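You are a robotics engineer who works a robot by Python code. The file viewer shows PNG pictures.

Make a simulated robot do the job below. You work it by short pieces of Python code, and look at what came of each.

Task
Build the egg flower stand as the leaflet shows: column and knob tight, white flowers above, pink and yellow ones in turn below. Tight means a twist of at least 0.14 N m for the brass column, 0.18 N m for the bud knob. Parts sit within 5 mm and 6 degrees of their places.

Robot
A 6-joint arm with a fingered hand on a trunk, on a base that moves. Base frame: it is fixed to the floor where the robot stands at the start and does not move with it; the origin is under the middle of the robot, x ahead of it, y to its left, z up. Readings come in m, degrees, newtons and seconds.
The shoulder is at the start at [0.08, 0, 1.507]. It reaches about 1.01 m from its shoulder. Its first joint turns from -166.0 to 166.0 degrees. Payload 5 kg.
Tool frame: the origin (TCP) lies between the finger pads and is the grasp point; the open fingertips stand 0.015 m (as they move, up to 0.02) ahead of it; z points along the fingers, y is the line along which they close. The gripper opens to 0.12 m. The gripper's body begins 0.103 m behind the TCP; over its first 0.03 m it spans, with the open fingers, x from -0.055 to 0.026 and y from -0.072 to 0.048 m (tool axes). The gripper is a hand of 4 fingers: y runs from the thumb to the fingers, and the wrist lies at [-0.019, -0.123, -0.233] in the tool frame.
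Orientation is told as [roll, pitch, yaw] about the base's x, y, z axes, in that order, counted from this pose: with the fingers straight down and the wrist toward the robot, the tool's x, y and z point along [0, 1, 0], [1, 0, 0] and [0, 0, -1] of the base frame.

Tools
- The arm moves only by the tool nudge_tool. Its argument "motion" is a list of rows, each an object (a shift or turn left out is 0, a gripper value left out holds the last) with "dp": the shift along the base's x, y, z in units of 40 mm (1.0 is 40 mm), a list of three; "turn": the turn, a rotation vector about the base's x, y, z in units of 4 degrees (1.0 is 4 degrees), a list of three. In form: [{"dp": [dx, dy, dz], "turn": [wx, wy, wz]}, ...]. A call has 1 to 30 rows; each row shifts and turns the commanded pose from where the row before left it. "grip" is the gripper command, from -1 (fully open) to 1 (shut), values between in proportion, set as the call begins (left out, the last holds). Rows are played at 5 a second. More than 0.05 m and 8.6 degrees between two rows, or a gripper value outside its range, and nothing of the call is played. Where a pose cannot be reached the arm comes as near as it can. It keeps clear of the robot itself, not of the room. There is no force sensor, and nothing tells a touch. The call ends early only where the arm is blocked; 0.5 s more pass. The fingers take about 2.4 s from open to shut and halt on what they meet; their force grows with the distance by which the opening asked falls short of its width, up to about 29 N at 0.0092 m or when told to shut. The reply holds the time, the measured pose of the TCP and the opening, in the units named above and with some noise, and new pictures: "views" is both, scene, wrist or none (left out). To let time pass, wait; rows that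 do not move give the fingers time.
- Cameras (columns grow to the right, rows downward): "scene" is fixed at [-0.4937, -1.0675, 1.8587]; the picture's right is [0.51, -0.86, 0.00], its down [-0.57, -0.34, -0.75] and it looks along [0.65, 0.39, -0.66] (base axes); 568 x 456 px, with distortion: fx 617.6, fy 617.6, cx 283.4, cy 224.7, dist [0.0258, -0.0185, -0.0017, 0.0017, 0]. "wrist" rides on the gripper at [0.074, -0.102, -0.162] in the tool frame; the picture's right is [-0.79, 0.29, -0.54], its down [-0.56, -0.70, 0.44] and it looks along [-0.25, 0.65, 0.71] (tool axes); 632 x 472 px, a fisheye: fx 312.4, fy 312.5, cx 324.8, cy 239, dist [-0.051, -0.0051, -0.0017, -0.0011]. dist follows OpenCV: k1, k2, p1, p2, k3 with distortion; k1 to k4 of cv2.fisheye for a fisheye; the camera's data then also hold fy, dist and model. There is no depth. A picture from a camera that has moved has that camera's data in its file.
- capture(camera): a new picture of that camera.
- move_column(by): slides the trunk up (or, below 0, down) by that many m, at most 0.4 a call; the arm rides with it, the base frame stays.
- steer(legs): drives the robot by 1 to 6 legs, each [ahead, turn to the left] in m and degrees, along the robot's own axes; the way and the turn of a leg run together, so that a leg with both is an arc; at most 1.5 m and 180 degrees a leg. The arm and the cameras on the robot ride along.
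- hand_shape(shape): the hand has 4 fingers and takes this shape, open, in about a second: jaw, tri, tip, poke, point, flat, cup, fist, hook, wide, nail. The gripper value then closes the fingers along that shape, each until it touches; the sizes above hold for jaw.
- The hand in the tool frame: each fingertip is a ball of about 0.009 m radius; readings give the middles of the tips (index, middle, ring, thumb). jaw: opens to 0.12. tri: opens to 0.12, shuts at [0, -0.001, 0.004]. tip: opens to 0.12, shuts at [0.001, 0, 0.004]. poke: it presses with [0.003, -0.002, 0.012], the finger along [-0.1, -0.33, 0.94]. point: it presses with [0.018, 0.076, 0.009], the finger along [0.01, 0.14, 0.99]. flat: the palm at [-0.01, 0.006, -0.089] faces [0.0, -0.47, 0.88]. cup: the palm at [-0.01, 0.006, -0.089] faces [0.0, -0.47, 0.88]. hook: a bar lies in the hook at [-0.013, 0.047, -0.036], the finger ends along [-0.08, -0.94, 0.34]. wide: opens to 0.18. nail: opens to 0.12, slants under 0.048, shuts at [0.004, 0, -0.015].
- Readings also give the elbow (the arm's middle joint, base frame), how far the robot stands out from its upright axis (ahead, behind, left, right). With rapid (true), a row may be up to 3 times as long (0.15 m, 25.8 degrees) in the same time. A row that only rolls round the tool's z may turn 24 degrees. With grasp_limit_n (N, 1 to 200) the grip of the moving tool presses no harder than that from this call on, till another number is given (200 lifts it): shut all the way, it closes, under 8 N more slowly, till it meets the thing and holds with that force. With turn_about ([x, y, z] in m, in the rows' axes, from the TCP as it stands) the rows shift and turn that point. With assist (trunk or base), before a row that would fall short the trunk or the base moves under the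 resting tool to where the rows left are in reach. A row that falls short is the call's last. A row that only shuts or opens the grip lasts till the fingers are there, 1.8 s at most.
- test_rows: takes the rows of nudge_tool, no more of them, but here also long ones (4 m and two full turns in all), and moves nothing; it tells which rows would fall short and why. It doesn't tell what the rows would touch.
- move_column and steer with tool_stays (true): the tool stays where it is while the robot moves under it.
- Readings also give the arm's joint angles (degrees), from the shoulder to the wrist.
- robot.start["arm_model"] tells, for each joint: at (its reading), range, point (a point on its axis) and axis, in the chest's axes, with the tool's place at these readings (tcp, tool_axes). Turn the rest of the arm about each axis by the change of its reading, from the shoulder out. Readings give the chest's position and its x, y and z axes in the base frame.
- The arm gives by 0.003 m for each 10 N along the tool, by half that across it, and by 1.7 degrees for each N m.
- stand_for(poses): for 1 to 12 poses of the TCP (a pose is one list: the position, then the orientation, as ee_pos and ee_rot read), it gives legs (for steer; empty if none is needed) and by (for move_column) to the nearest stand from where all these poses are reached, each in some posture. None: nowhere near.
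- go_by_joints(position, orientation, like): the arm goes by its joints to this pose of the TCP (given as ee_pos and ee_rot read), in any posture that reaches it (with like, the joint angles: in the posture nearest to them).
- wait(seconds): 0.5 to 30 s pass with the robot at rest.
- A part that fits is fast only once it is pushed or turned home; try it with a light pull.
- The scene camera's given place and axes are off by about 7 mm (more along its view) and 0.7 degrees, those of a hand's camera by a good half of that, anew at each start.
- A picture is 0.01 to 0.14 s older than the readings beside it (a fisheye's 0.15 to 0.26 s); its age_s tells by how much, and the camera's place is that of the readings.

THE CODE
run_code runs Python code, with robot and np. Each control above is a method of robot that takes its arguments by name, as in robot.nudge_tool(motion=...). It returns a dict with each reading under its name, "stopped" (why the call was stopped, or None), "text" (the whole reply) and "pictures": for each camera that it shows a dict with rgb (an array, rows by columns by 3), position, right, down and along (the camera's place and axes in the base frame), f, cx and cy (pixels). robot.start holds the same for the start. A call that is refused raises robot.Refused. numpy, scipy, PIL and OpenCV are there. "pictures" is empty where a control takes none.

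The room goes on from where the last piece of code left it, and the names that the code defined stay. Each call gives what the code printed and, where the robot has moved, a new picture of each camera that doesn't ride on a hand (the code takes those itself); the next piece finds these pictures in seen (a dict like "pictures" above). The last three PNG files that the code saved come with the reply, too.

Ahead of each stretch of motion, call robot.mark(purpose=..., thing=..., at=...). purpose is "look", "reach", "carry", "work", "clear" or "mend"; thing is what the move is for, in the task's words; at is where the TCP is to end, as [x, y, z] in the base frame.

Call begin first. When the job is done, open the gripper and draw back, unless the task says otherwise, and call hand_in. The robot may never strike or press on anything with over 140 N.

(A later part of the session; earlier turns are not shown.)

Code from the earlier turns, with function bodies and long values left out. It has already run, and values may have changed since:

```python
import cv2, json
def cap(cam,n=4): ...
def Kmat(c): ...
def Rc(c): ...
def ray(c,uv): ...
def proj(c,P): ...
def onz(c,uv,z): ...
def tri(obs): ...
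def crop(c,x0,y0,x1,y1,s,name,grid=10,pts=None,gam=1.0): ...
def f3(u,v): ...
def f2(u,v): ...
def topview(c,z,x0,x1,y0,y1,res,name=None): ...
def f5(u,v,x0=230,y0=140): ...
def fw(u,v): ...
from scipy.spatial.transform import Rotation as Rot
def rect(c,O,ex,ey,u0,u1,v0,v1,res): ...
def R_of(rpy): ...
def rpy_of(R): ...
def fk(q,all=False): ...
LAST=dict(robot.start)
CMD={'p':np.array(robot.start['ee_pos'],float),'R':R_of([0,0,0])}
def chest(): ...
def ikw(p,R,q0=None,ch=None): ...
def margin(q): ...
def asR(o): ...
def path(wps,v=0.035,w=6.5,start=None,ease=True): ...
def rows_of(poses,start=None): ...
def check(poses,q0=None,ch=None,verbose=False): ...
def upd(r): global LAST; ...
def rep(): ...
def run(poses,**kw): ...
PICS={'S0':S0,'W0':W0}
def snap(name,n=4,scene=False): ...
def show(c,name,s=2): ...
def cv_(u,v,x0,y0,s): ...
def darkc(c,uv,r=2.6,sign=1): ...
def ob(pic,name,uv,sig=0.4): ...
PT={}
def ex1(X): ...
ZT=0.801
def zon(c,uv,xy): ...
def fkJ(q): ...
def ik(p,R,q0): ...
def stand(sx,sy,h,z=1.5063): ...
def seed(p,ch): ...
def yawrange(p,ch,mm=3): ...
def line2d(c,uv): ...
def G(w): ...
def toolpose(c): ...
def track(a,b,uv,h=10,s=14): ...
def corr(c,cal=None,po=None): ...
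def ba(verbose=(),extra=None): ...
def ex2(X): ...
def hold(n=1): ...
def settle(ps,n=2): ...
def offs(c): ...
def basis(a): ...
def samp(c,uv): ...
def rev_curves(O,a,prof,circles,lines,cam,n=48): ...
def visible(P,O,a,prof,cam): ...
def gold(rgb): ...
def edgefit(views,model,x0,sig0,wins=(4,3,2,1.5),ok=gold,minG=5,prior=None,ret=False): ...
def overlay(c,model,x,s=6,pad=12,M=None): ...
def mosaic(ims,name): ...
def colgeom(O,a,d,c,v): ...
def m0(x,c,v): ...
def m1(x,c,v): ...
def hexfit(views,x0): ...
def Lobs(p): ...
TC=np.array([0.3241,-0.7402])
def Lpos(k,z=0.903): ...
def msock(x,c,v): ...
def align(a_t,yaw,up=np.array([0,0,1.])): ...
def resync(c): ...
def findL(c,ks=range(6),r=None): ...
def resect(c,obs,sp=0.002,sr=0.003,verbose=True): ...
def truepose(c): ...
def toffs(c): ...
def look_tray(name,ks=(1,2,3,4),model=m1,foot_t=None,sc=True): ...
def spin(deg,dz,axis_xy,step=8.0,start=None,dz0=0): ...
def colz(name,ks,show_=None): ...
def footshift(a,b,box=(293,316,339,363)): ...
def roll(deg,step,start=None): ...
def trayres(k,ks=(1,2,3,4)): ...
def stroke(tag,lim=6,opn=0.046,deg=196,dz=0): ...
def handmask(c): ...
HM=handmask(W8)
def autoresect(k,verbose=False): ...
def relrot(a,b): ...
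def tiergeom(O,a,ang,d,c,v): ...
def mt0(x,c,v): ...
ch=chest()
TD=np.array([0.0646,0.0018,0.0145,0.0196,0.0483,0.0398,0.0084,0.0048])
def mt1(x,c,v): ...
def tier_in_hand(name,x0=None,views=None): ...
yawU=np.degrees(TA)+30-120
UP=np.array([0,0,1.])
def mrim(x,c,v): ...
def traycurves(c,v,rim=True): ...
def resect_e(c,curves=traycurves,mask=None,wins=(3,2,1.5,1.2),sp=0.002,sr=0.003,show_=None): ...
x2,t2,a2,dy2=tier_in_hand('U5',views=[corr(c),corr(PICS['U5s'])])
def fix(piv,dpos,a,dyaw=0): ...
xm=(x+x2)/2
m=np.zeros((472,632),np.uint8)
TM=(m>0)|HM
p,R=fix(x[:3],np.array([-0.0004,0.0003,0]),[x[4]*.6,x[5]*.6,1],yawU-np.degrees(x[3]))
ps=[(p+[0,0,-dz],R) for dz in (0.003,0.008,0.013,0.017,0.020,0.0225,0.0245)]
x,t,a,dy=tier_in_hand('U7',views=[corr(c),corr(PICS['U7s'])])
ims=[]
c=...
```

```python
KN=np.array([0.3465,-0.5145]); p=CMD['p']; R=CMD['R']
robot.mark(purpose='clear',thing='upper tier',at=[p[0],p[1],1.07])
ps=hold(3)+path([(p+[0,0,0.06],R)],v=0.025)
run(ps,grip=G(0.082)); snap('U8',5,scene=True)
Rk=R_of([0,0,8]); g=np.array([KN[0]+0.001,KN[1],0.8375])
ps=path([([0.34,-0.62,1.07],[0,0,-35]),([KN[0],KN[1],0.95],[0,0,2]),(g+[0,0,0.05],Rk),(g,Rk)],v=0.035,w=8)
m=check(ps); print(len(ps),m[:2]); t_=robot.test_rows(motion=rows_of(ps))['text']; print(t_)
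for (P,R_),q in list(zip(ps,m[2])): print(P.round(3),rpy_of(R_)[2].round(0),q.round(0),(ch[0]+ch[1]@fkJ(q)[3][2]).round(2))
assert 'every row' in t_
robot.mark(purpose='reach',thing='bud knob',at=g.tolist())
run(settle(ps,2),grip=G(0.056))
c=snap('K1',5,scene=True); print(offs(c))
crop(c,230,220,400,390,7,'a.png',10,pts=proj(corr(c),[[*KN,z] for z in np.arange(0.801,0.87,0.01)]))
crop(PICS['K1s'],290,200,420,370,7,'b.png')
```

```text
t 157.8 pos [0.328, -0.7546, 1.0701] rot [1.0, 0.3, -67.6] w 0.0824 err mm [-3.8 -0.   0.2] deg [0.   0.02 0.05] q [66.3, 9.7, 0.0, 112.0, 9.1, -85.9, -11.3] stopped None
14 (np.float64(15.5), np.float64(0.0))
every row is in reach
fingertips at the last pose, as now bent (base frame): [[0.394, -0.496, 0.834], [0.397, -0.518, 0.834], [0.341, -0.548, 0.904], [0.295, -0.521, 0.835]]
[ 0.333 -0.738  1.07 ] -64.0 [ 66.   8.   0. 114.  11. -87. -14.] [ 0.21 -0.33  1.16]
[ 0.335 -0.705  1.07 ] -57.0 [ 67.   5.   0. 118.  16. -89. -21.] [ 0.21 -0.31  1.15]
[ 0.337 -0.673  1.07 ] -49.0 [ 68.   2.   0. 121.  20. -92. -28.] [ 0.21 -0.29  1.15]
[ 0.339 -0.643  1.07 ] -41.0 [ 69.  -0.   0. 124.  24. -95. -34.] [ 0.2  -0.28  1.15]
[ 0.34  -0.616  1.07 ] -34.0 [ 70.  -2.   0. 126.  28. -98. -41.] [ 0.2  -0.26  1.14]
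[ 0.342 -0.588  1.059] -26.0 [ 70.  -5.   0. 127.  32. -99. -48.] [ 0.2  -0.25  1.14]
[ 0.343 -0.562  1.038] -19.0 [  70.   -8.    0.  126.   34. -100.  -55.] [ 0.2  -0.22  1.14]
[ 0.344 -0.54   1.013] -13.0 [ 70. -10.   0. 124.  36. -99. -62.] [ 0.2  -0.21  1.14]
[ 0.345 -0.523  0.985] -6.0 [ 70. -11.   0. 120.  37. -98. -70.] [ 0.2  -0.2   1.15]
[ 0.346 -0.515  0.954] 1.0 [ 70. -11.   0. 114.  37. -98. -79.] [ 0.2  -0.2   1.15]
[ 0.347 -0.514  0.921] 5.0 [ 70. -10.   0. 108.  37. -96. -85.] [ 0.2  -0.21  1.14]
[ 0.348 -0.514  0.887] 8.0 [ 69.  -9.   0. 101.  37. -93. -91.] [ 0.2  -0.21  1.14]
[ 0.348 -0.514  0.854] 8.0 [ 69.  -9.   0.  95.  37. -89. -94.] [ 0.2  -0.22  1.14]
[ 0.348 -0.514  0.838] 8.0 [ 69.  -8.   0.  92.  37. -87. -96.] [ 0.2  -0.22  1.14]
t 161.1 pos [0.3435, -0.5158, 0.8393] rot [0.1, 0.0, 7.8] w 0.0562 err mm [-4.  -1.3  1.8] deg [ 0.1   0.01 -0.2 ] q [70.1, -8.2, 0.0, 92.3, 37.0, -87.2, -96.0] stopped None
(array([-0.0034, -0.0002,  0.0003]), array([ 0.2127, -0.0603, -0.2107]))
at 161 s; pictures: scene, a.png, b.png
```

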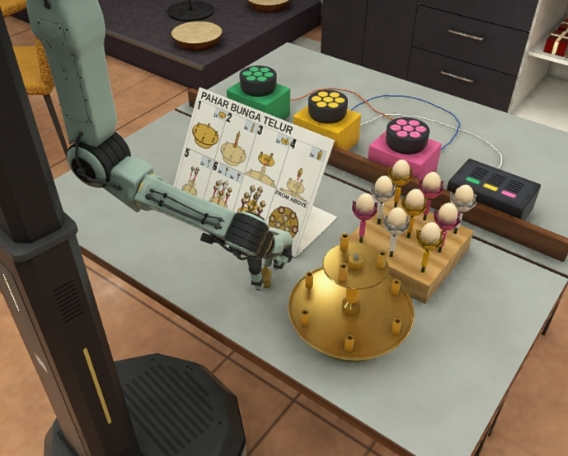

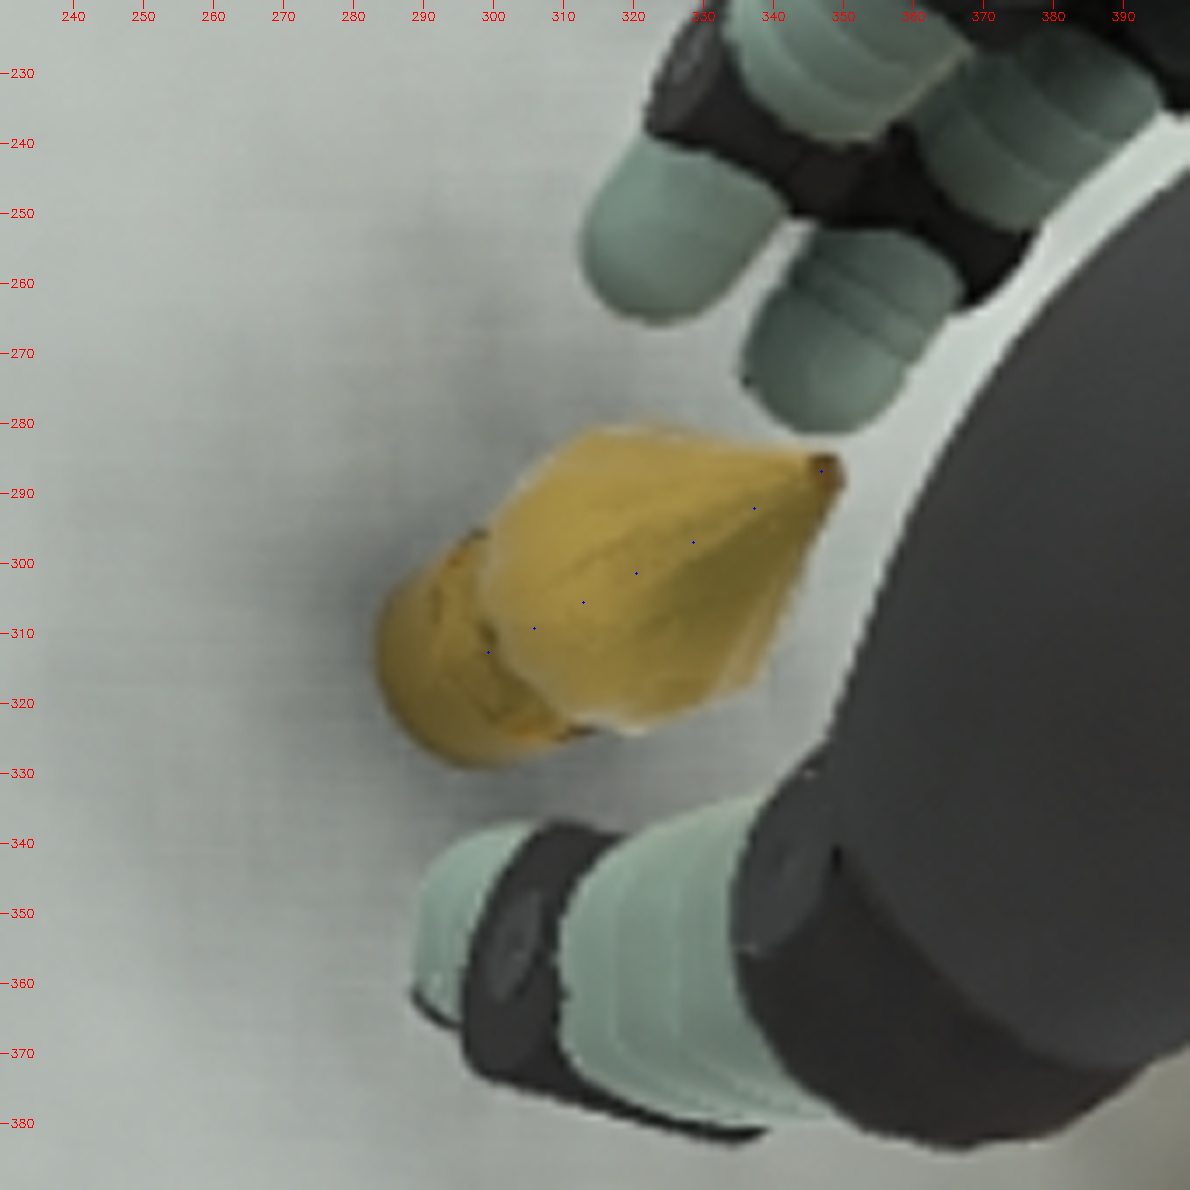

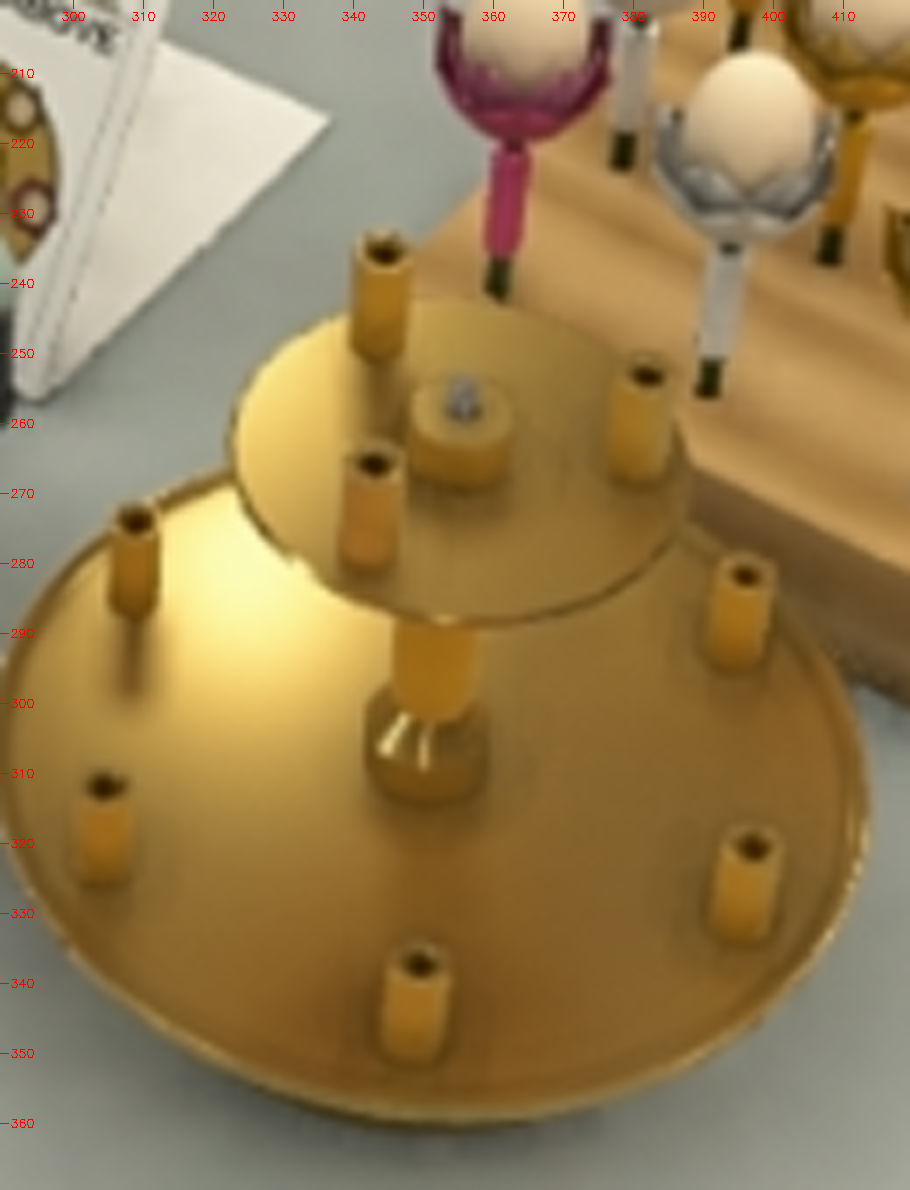

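```python
def knobgeom(O,a,c,v,d=(0.012,0.0605)):
    rb,ht=d; prof=[(0,rb),(0.014,rb),(0.017,0.007),(0.026,0.0145),(0.04,0.0145),(ht,0.002)]
    P,T=rev_curves(O,a,prof,[(0,rb)],[(0.002,rb,0.012,rb,6)],c['position'],n=40)
    P2,T2=rev_curves(O,a,prof,[(ht,0.0015)],[],c['position'],n=12)
    P=np.r_[P,P2];T=np.r_[T,T2]
    return P,T,(visible(P,O,a,prof,c['position']) if v else None)
def mk0(x,c,v): return knobgeom(np.array([x[0],x[1],ZT]),UP,c,v,x[2:])
c=PICS['K1']; x=edgefit([corr(c)],mk0,[*KN,0.012,0.0605],[.003,.003,.002,.003],wins=(3,2,1.5)); print(x,edgefit.info); KD=x[2:].copy()
p,R=toolpose(c); kt=R.T@(np.array([x[0],x[1],ZT])-p); print(kt)
g=CMD['p']+CMD['R']@[kt[0],kt[1]+0.0005,0]
run([(g,CMD['R'])]*10,grip=1.0,grasp_limit_n=10); print(LAST['fingertips'])
c=snap('K2',5); p,R=toolpose(c)
def mk1(x,c,v): return knobgeom(x[:3],np.array([x[3],x[4],1.]),c,v,KD)
x=edgefit([corr(c)],mk1,np.r_[p+R@[0,-0.0005,kt[2]],0,0],[.004,.004,.0005,.08,.08],wins=(4,3,2,1.5)); print(x,edgefit.info,R.T@(x[:3]-p))
mosaic([overlay(corr(c),mk1,x,8,M=edgefit.M[0],pad=30)],'a.png')
```

```text
[ 0.3441 -0.5136  0.0119  0.0636] ([31], 0.18)
[0.001  0.0002 0.0368]
t 163.6 pos [0.3441, -0.5137, 0.8378] rot [0.0, 0.0, 7.7] w 0.0201 err mm [-3.9 -0.2  0.3] deg [ 0.   0.  -0.3] q [69.9, -8.5, 0.0, 92.6, 37.0, -87.0, -95.8] stopped None
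[[0.0113, 0.0163, 0.0042], [-0.0104, 0.0171, 0.0047], [-0.0329, -0.0074, -0.0714], [-0.0003, -0.0227, 0.0028]]
[ 0.3443 -0.513   0.801   0.0037 -0.0053] ([28], 0.09) [-0.0002 -0.0013  0.0368]
at 164 s; pictures: scene, a.png
```

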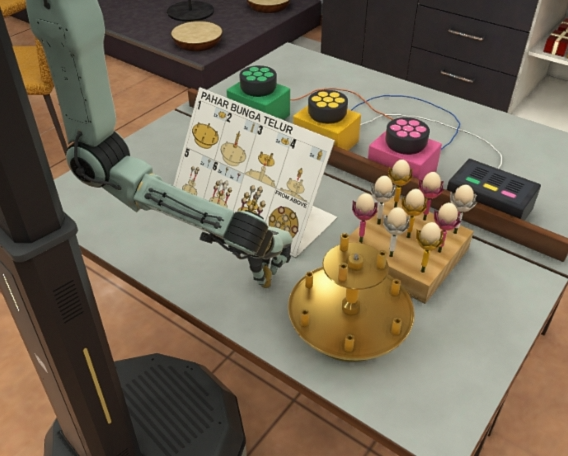

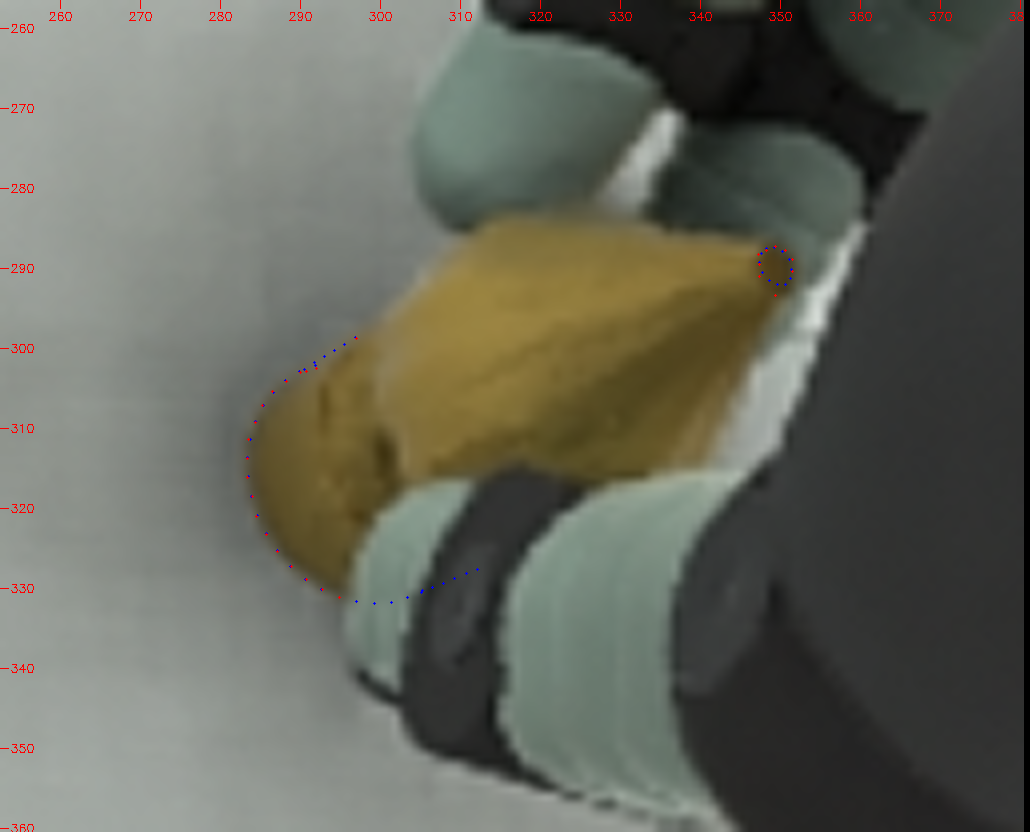

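```python
knob_t=np.array([-0.0002,-0.0013,0.0368]); knob_a=np.array([0,0,-1.])
p=CMD['p']; Rk=R_of([0,0,2]); hp=np.array([TC[0]+0.0006,TC[1],1.029])-Rk@knob_t-[0,0,0.001]
ps=path([(p+[0,0,0.06],[0,0,6]),([0.347,-0.55,1.0],[0,0,-4]),([0.338,-0.63,1.08],[0,0,-10]),([0.327,-0.72,1.082],[0,0,-3]),(hp,Rk)],v=0.03)
m=check(ps); print(len(ps),m[:2]); t_=robot.test_rows(motion=rows_of(ps))['text']; print(t_)
for (P,R_),q in list(zip(ps,m[2]))[-8:]: print(P.round(3),rpy_of(R_)[2].round(0),q.round(0))
assert 'every row' in t_ and m[0]>1.5
robot.mark(purpose='carry',thing='bud knob',at=[TC[0],TC[1],1.056])
run(settle(ps,2)); print(LAST['fingertips'])
c=snap('K3',6,scene=True); show(c,'a.png'); crop(PICS['K3s'],310,200,400,300,10,'b.png')
```

```text
15 (np.float64(4.2), np.float64(0.0))
every row is in reach
fingertips at the last pose, as now bent (base frame): [[0.341, -0.728, 1.062], [0.341, -0.75, 1.061], [0.317, -0.773, 1.138], [0.301, -0.741, 1.063]]
[ 0.345 -0.575  1.039] -6.0 [  71.   -2.    0.  120.   38. -107.  -65.]
[ 0.342 -0.594  1.061] -8.0 [  72.    2.    0.  120.   39. -109.  -62.]
[ 0.339 -0.618  1.077] -9.0 [  72.    5.    0.  119.   39. -110.  -60.]
[ 0.336 -0.646  1.081] -9.0 [  73.   10.    0.  114.   39. -111.  -61.]
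[ 0.332 -0.675  1.081] -6.0 [  74.   14.    0.  108.   40. -111.  -64.]
[ 0.328 -0.704  1.082] -4.0 [  74.   18.    0.  102.   40. -111.  -67.]
[ 0.326 -0.731  1.076] -0.0 [  74.   22.    0.   94.   40. -110.  -72.]
[ 0.326 -0.74   1.065] 2.0 [  74.   24.    0.   90.   40. -110.  -76.]
t 167.6 pos [0.3253, -0.7421, 1.0672] rot [-0.2, -0.1, 1.9] w 0.0199 err mm [-0.7 -2.1  2.4] deg [-0.2  -0.11 -0.1 ] q [74.4, 23.8, 0.0, 90.3, 39.8, -109.8, -76.3] stopped None
[[0.0102, 0.0173, 0.0044], [-0.0104, 0.0171, 0.0047], [-0.0329, -0.0048, -0.0781], [0.0, -0.0216, 0.0032]]
at 168 s; pictures: scene, a.png, b.png
```

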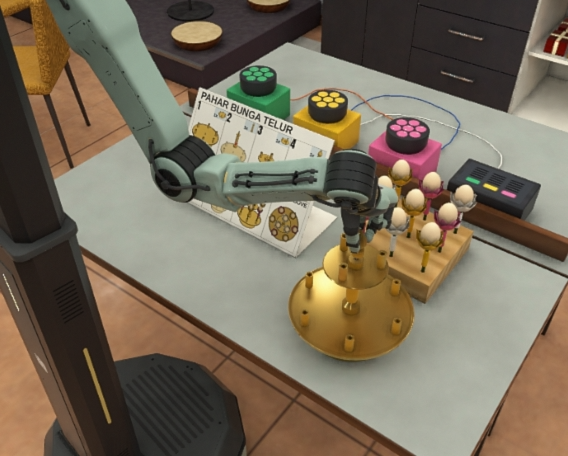

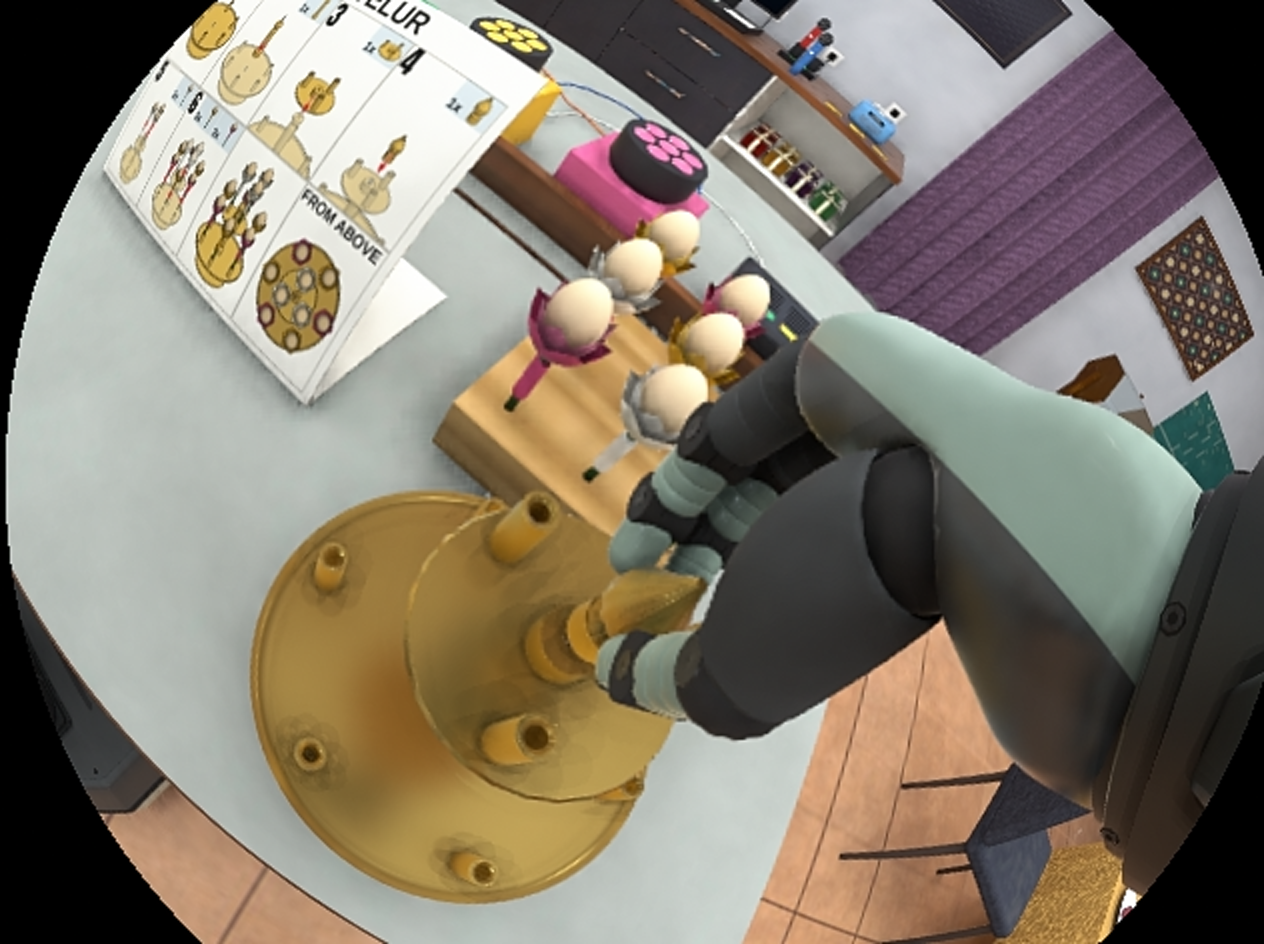

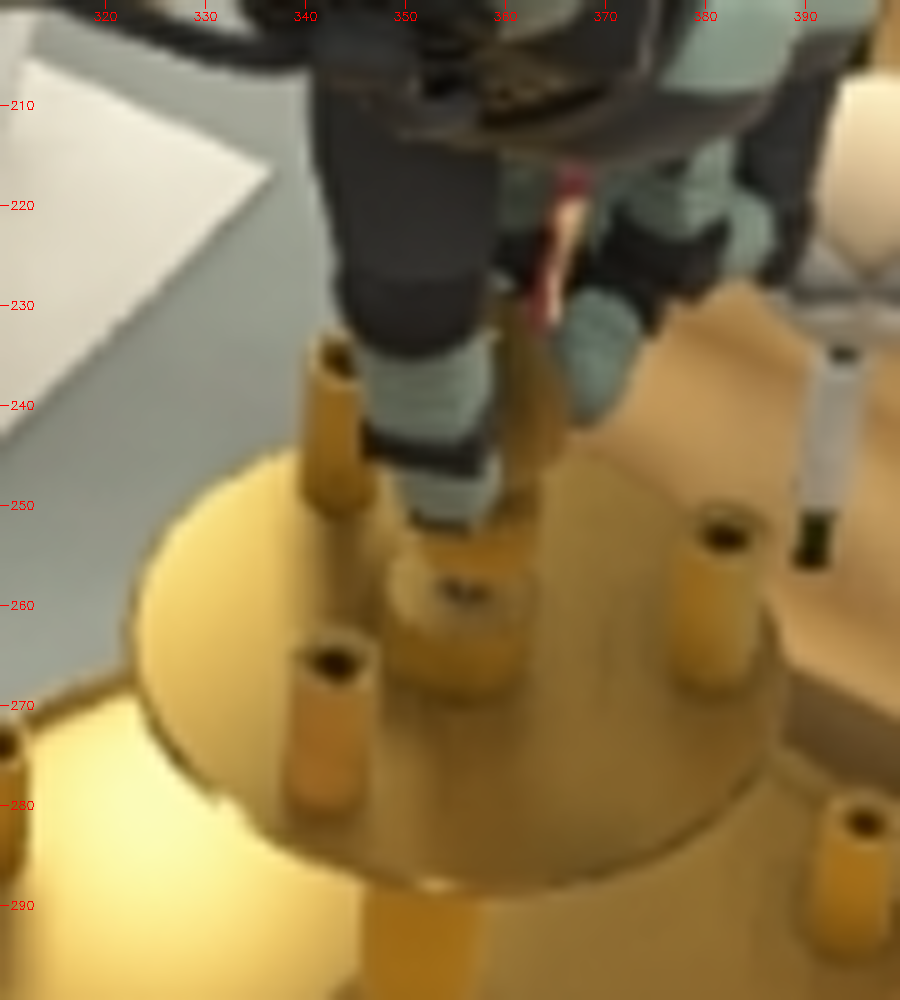

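```python
s=corr(PICS['K1s'])
xs=edgefit([s],mt1,[*TC,0.9945,np.radians(-65.6),0,0],[.002,.002,.001,.05,.003,.003],wins=(2,1.5,1.2)); print('tier (scene)',xs,np.degrees(xs[3]))
c=PICS['K3']; m=np.zeros((472,632),np.uint8); cv2.circle(m,(275,322),78,1,-1); KM=(m>0)|HM
resect_e(c,mask=KM); print(toffs(c)); cc=corr(c)
m=np.zeros((472,632),np.uint8); cv2.fillPoly(m,[np.array([(281,312),(290,297),(312,280),(355,280),(340,335),(295,333)])],1); cc['mask']=HM|(m>0)
xt=edgefit([cc],mt1,[*TC,0.9945,np.radians(-65.6),0,0],[.003,.003,.003,.05,.003,.003],wins=(3,2,1.5,1.2)); print('tier (wrist)',xt,np.degrees(xt[3]),edgefit.info); i1=overlay(cc,mt1,xt,6,M=edgefit.M[0])
cc['mask']=None; p,R=truepose(c)
x=edgefit([cc],mk1,np.r_[p+R@knob_t,0,0],[.003,.003,.0005,.08,.08],wins=(3,2,1.5)); print('knob',x,edgefit.info,R.T@(x[:3]-p),R.T@[x[3],x[4],1])
mosaic([i1,overlay(cc,mk1,x,8,M=edgefit.M[0],pad=20)],'a.png')
```

```text
tier (scene) [ 0.3243 -0.7411  0.9946 -1.1376 -0.0192  0.0001] -65.17727011066567
po [-1.5  0.3  1.8 -0.6  1.6 -3.7] ([213], 0.21)
(array([-0.0007, -0.0021, -0.0006]), array([-0.2771, -0.1295,  0.0345]))
tier (wrist) [ 0.324  -0.74    0.9947 -1.1274 -0.0133  0.0001] -64.5933354368967 ([140], 0.19)
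knob [ 0.3242 -0.7417  1.0274  0.0026 -0.0311] ([26], 0.13) [ 0.0005 -0.0012  0.0368] [-0.0361  0.0036 -0.9998]
at 168 s; pictures: a.png
```

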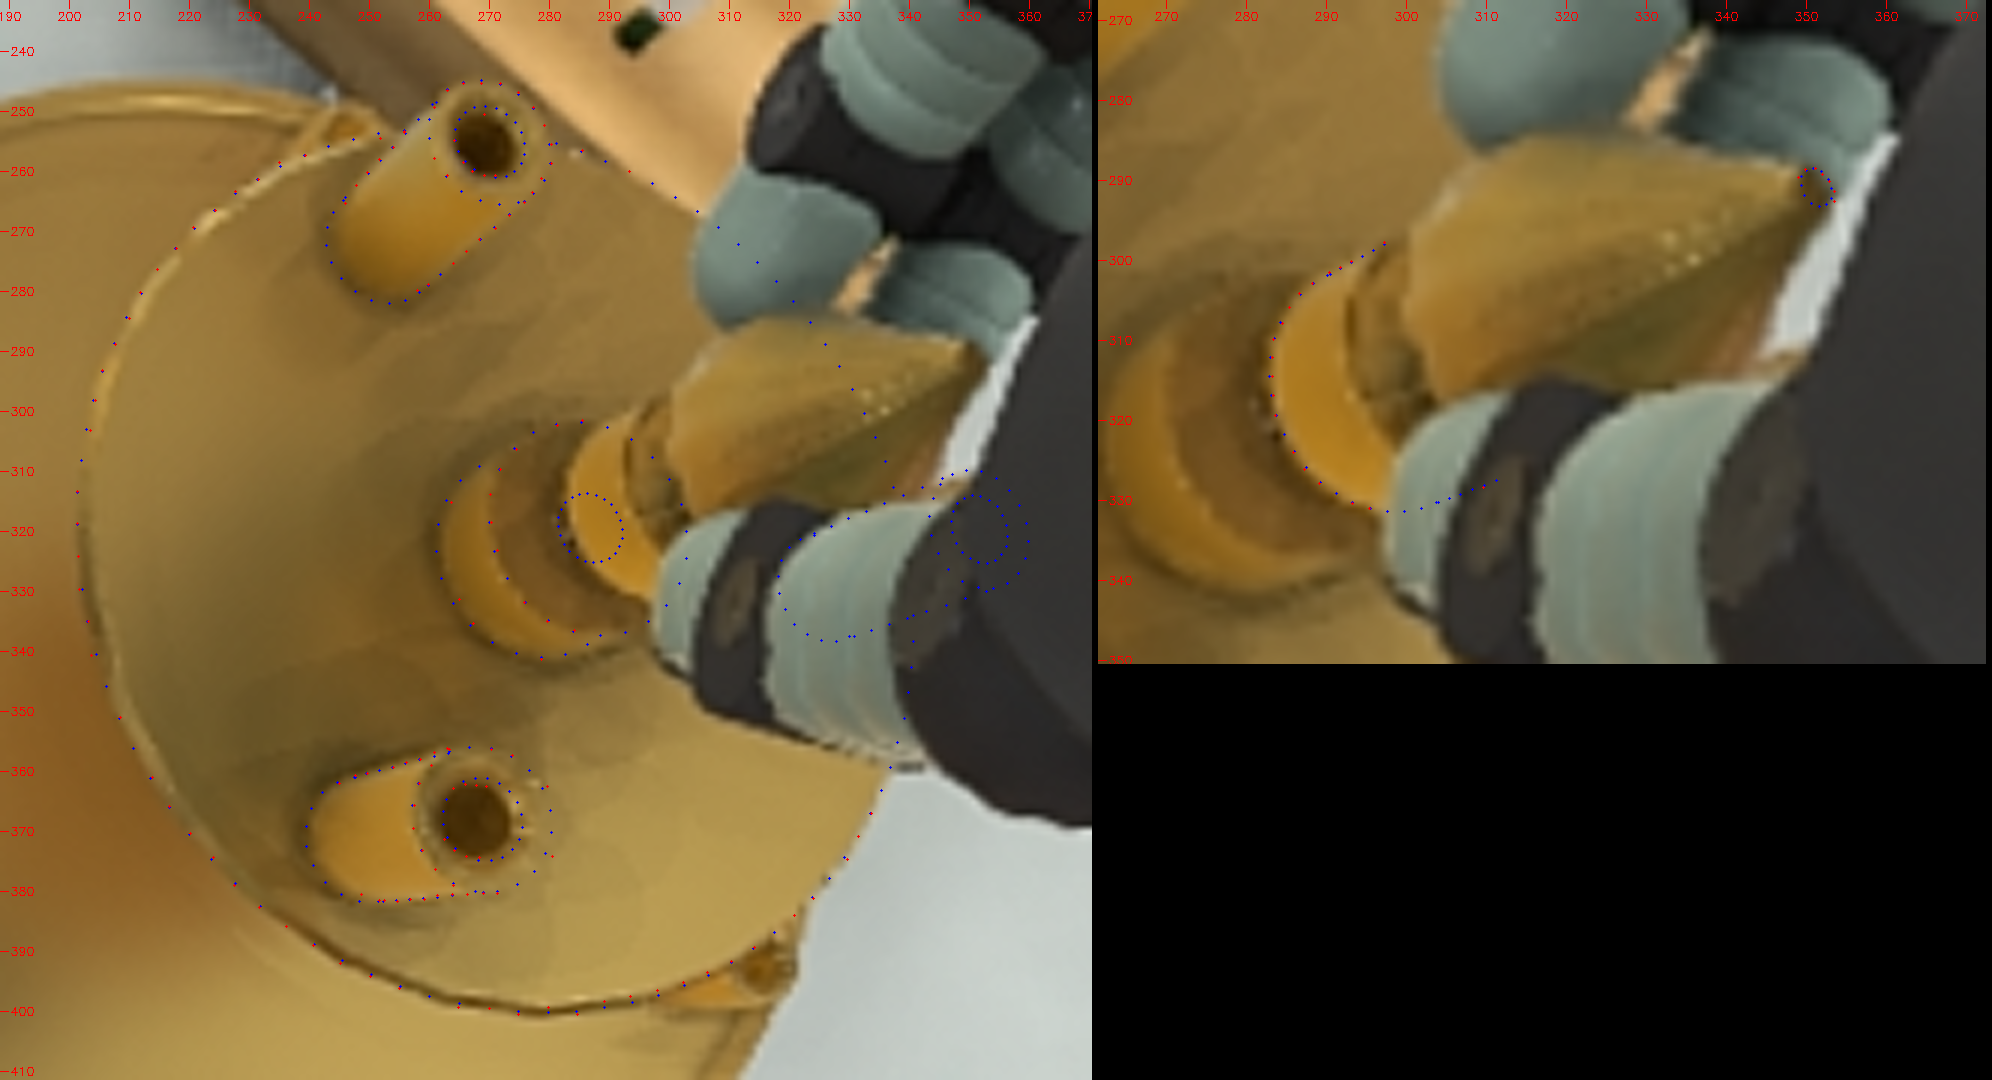

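```python
knob_t=R.T@(x[:3]-p); knob_a=R.T@[x[3],x[4],1]
p,R=fix(x[:3],np.array([TC[0]-x[0],TC[1]-x[1],0]),[x[3],x[4],1],3)
ps=[(p+[0,0,-dz],R) for dz in (0.001,0.004,0.007,0.009,0.0105)]; print(check(ps)[:2])
run(settle(ps,2)); print(LAST['fingertips'])
def knoblook(name,show_=None):
    c=snap(name,6,scene=True); resect_e(c,mask=KM); print(toffs(c)); cc=corr(c); p,R=truepose(c)
    x=edgefit([cc],mk1,np.r_[p+R@knob_t,0,0],[.003,.003,.0005,.08,.08],wins=(3,2,1.5)); print('knob',x,edgefit.info,R.T@(x[:3]-p),R.T@[x[3],x[4],1])
    if show_: mosaic([overlay(cc,mk1,x,8,M=edgefit.M[0],pad=20),crop(PICS[name+'s'],330,225,385,280,12,None)],show_)
    return x
m=np.zeros((472,632),np.uint8); cv2.circle(m,(283,320),84,1,-1); KM=(m>0)|HM
x=knoblook('K4','a.png')
```

```text
(np.float64(4.9), np.float64(0.0))
t 169.0 pos [0.3231, -0.7388, 1.0577] rot [-1.9, 0.1, 5.0] w 0.0202 err mm [-2.5 -1.6  3.5] deg [-0.13  0.18 -0.  ] q [74.3, 23.1, 0.0, 89.9, 39.6, -109.4, -80.2] stopped None
[[0.0104, 0.0157, 0.0048], [-0.011, 0.0161, 0.0045], [-0.0329, -0.0048, -0.0781], [0.0005, -0.023, 0.0029]]
po [-1.6  0.7  1.4 -1.4  1.5 -1. ] ([198], 0.23)
(array([-0.0006, -0.0019,  0.001 ]), array([-0.1103,  0.0054, -0.0627]))
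knob [ 0.3238 -0.7399  1.0185  0.0067 -0.0046] ([32], 0.11) [ 0.0005 -0.0013  0.0368] [-0.0382  0.0075 -0.9993]
at 169 s; pictures: scene, a.png
```

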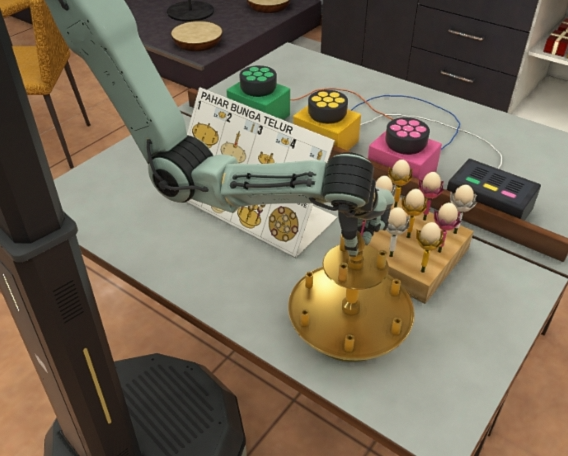

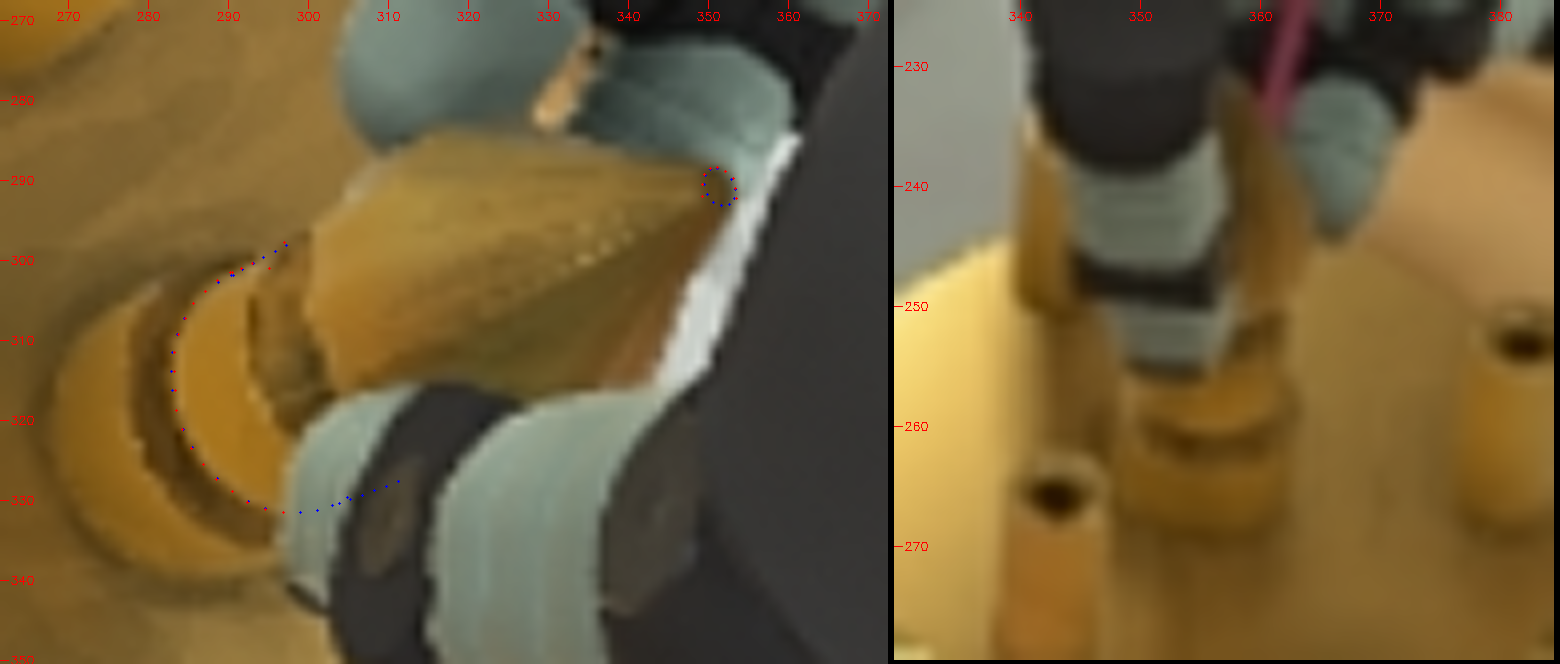

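```python
robot.mark(purpose='work',thing='bud knob',at=[TC[0],TC[1],1.051])
k0=CMD['p']+CMD['R']@knob_t; k1=np.array([0.3245,-0.7400,k0[2]-0.002]); print(k0)
n=21; w=np.ones(n); w[0]=w[-1]=.5; ps=[]
for t in np.cumsum(w)/w.sum():
    R=Rot.from_euler('z',-158*t,degrees=True).as_matrix()@CMD['R']; k=k0+(k1-k0)*min(1,2*t)+[0,0,-0.0006*t]; ps.append((k-R@knob_t,R))
print(check(ps)[:2]); t_=robot.test_rows(motion=rows_of(ps))['text']; assert 'every row' in t_,t_
run(settle(ps,2)); print(LAST['fingertips'])
x=knoblook('K5','a.png')
print(trayres('K5s'))
```

```text
[ 0.3246 -0.7379  1.0174]
(np.float64(4.0), np.float64(0.0))
t 173.8 pos [0.3225, -0.741, 1.0565] rot [-1.7, -0.2, -153.1] w 0.0194 err mm [-1.3  0.1  4.9] deg [-0.13  0.06 -0.1 ] q [47.1, 18.8, 0.0, 96.3, -40.4, -111.5, 73.6] stopped None
[[0.0121, 0.0161, 0.0044], [-0.0106, 0.0169, 0.0039], [-0.0329, -0.0048, -0.0781], [-0.0002, -0.0218, 0.0036]]
po [-2.6  0.9  1.6  0.6  1.6 -8.6] ([235], 0.2)
(array([ 0.0003, -0.0009,  0.0033]), array([0.2025, 0.0933, 0.3021]))
knob [ 0.3245 -0.7409  1.0182 -0.0154  0.0038] ([30], 0.19) [ 0.0004 -0.0009  0.0368] [-0.0455  0.0133 -0.999 ]
{1: [0.0, -0.2], 2: [-0.1, -0.1], 3: [0.2, 0.1], 4: [0.4, 0.1]}
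at 174 s; pictures: scene, a.png
```

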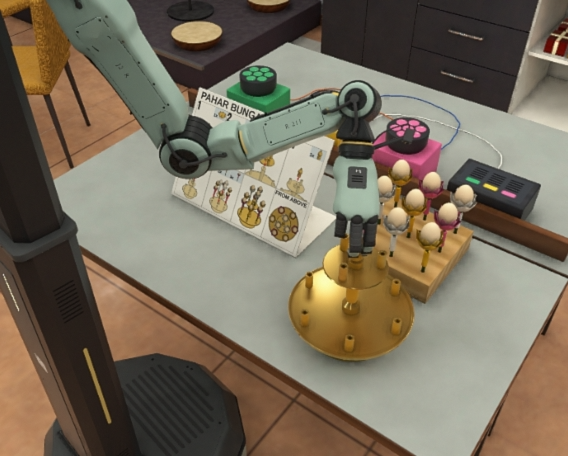

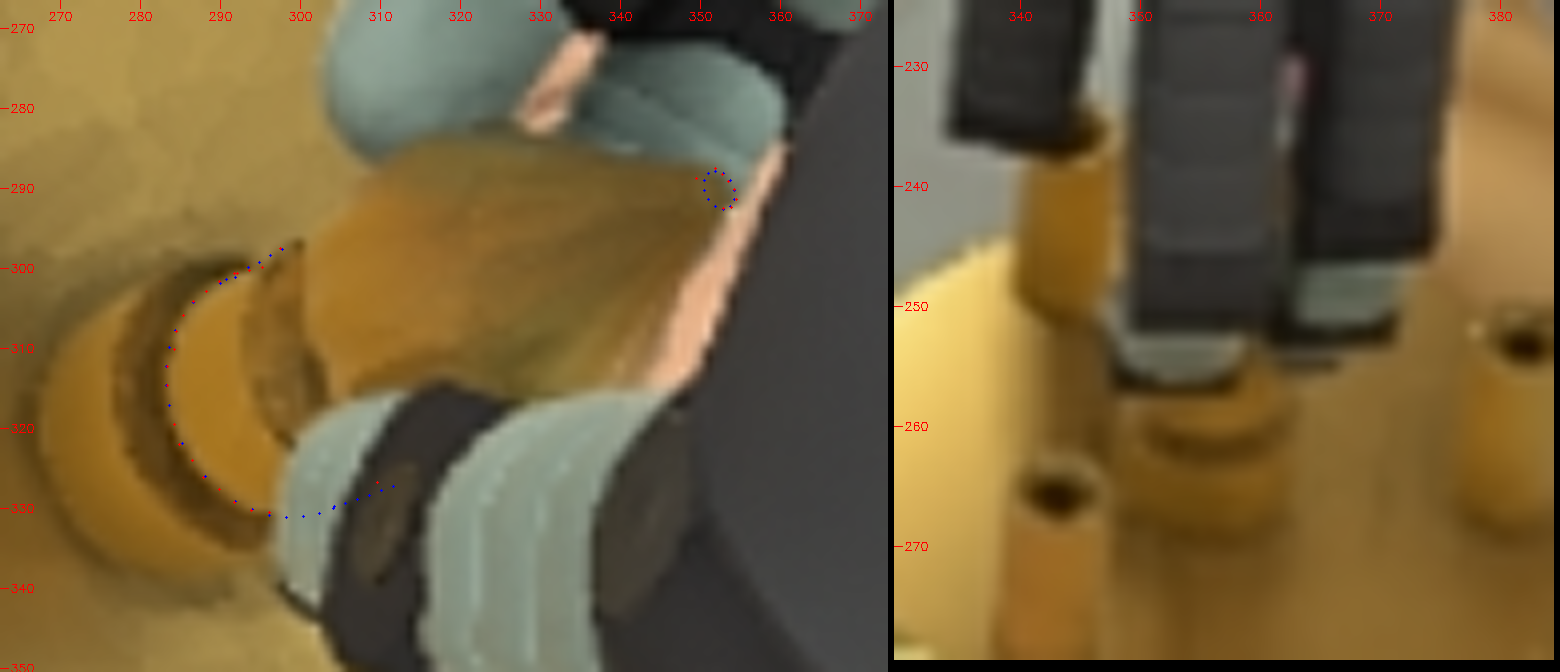

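```python
def mgap(x,c,v):
    O=x[:3]; a=np.array([x[4],x[5],1.]); an=a/np.linalg.norm(a)
    P,T,vis=tiergeom(O,a,x[3],TD,c,v); K=O+an*(TD[3]+x[6])
    P2,T2=rev_curves(K,a,None,[(0,KD[0])],[],c['position'],n=60)
    if v:
        prof=[(0,KD[0]),(0.014,KD[0]),(0.017,0.007),(0.026,0.0145),(0.04,0.0145),(0.0636,0.002)]
        vis=np.r_[vis&visible(P,K,a,prof,c['position']),visible(P2,K,a,prof,c['position'])]
    return np.r_[P,P2],np.r_[T,T2],vis
UA=np.radians(-65.2)
def gapfit(name,g0,show_=None):
    c=PICS[name]; 
    if 'po' not in c: resect_e(c,mask=KM,wins=(8,5,3,2,1.5),sp=0.004,sr=0.02)
    cc=corr(c); cc['mask']=HM
    x=edgefit([cc],mgap,[*TC,0.9946,UA,0,0,g0],[.003,.003,.003,.05,.02,.02,.003],wins=(3,2,1.5,1.2)); print(name,'gap mm',(x[6]*1000).round(2),x[:3],np.degrees(x[3]).round(1),x[4:6],edgefit.info)
    if show_: mosaic([overlay(cc,mgap,x,6,M=edgefit.M[0])],show_)
    return x
gapfit('K4',0.004); gapfit('K5',0.004)
PK=np.array([0.3246,-0.7403,1.0532])
first=(PK,R_of([0,0,-150]))
run(hold(1)+[first]+roll(156,18,first),grip=G(0.046))
snap('N1a',4,scene=True)
run(hold(1)+settle(roll(-160,13),1),grip=1.0,grasp_limit_n=6); print(LAST['fingertips'])
snap('N1b',5,scene=True); x=gapfit('N1b',0.0035,'a.png'); print(trayres('N1bs'))
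mosaic([crop(PICS['N1a'],235,235,385,375,5,None),crop(PICS['N1as'],330,225,385,280,12,None)],'b.png')
```

```text
K4 gap mm 4.25 [ 0.3238 -0.74    0.9948] -64.7 [-0.0021  0.0027] ([158], 0.2)
K5 gap mm 2.95 [ 0.3228 -0.7409  0.9929] -64.8 [-0.0013  0.0042] ([134], 0.19)
t 177.7 pos [0.3219, -0.7419, 1.0544] rot [-0.1, -0.3, 6.0] w 0.0462 err mm [-2.7 -1.6  1.2] deg [-0.07 -0.31 -0.  ] q [74.5, 24.6, 0.0, 86.9, 40.0, -110.3, -81.0] stopped None
t 182.6 pos [0.3206, -0.7385, 1.0547] rot [-0.1, 0.1, -154.3] w 0.0191 err mm [-4.   1.8  1.5] deg [ 0.13 -0.05 -0.3 ] q [47.1, 18.0, 0.0, 97.3, -40.2, -111.1, 75.5] stopped None
[[0.0113, 0.0195, 0.0051], [-0.0109, 0.0166, 0.005], [-0.0327, -0.0054, -0.0785], [0.0005, -0.0223, 0.0032]]
po [-3.5  1.4 -1.6 -2.2  5.7 -1.6] ([244], 0.26)
N1b gap mm 3.81 [ 0.3261 -0.7412  0.9965] -64.3 [-0.0077  0.0004] ([145], 0.24)
{1: [-0.0, -0.2], 2: [-0.1, -0.0], 3: [0.3, 0.1], 4: [0.3, 0.1]}
at 183 s; pictures: scene, a.png, b.png
```

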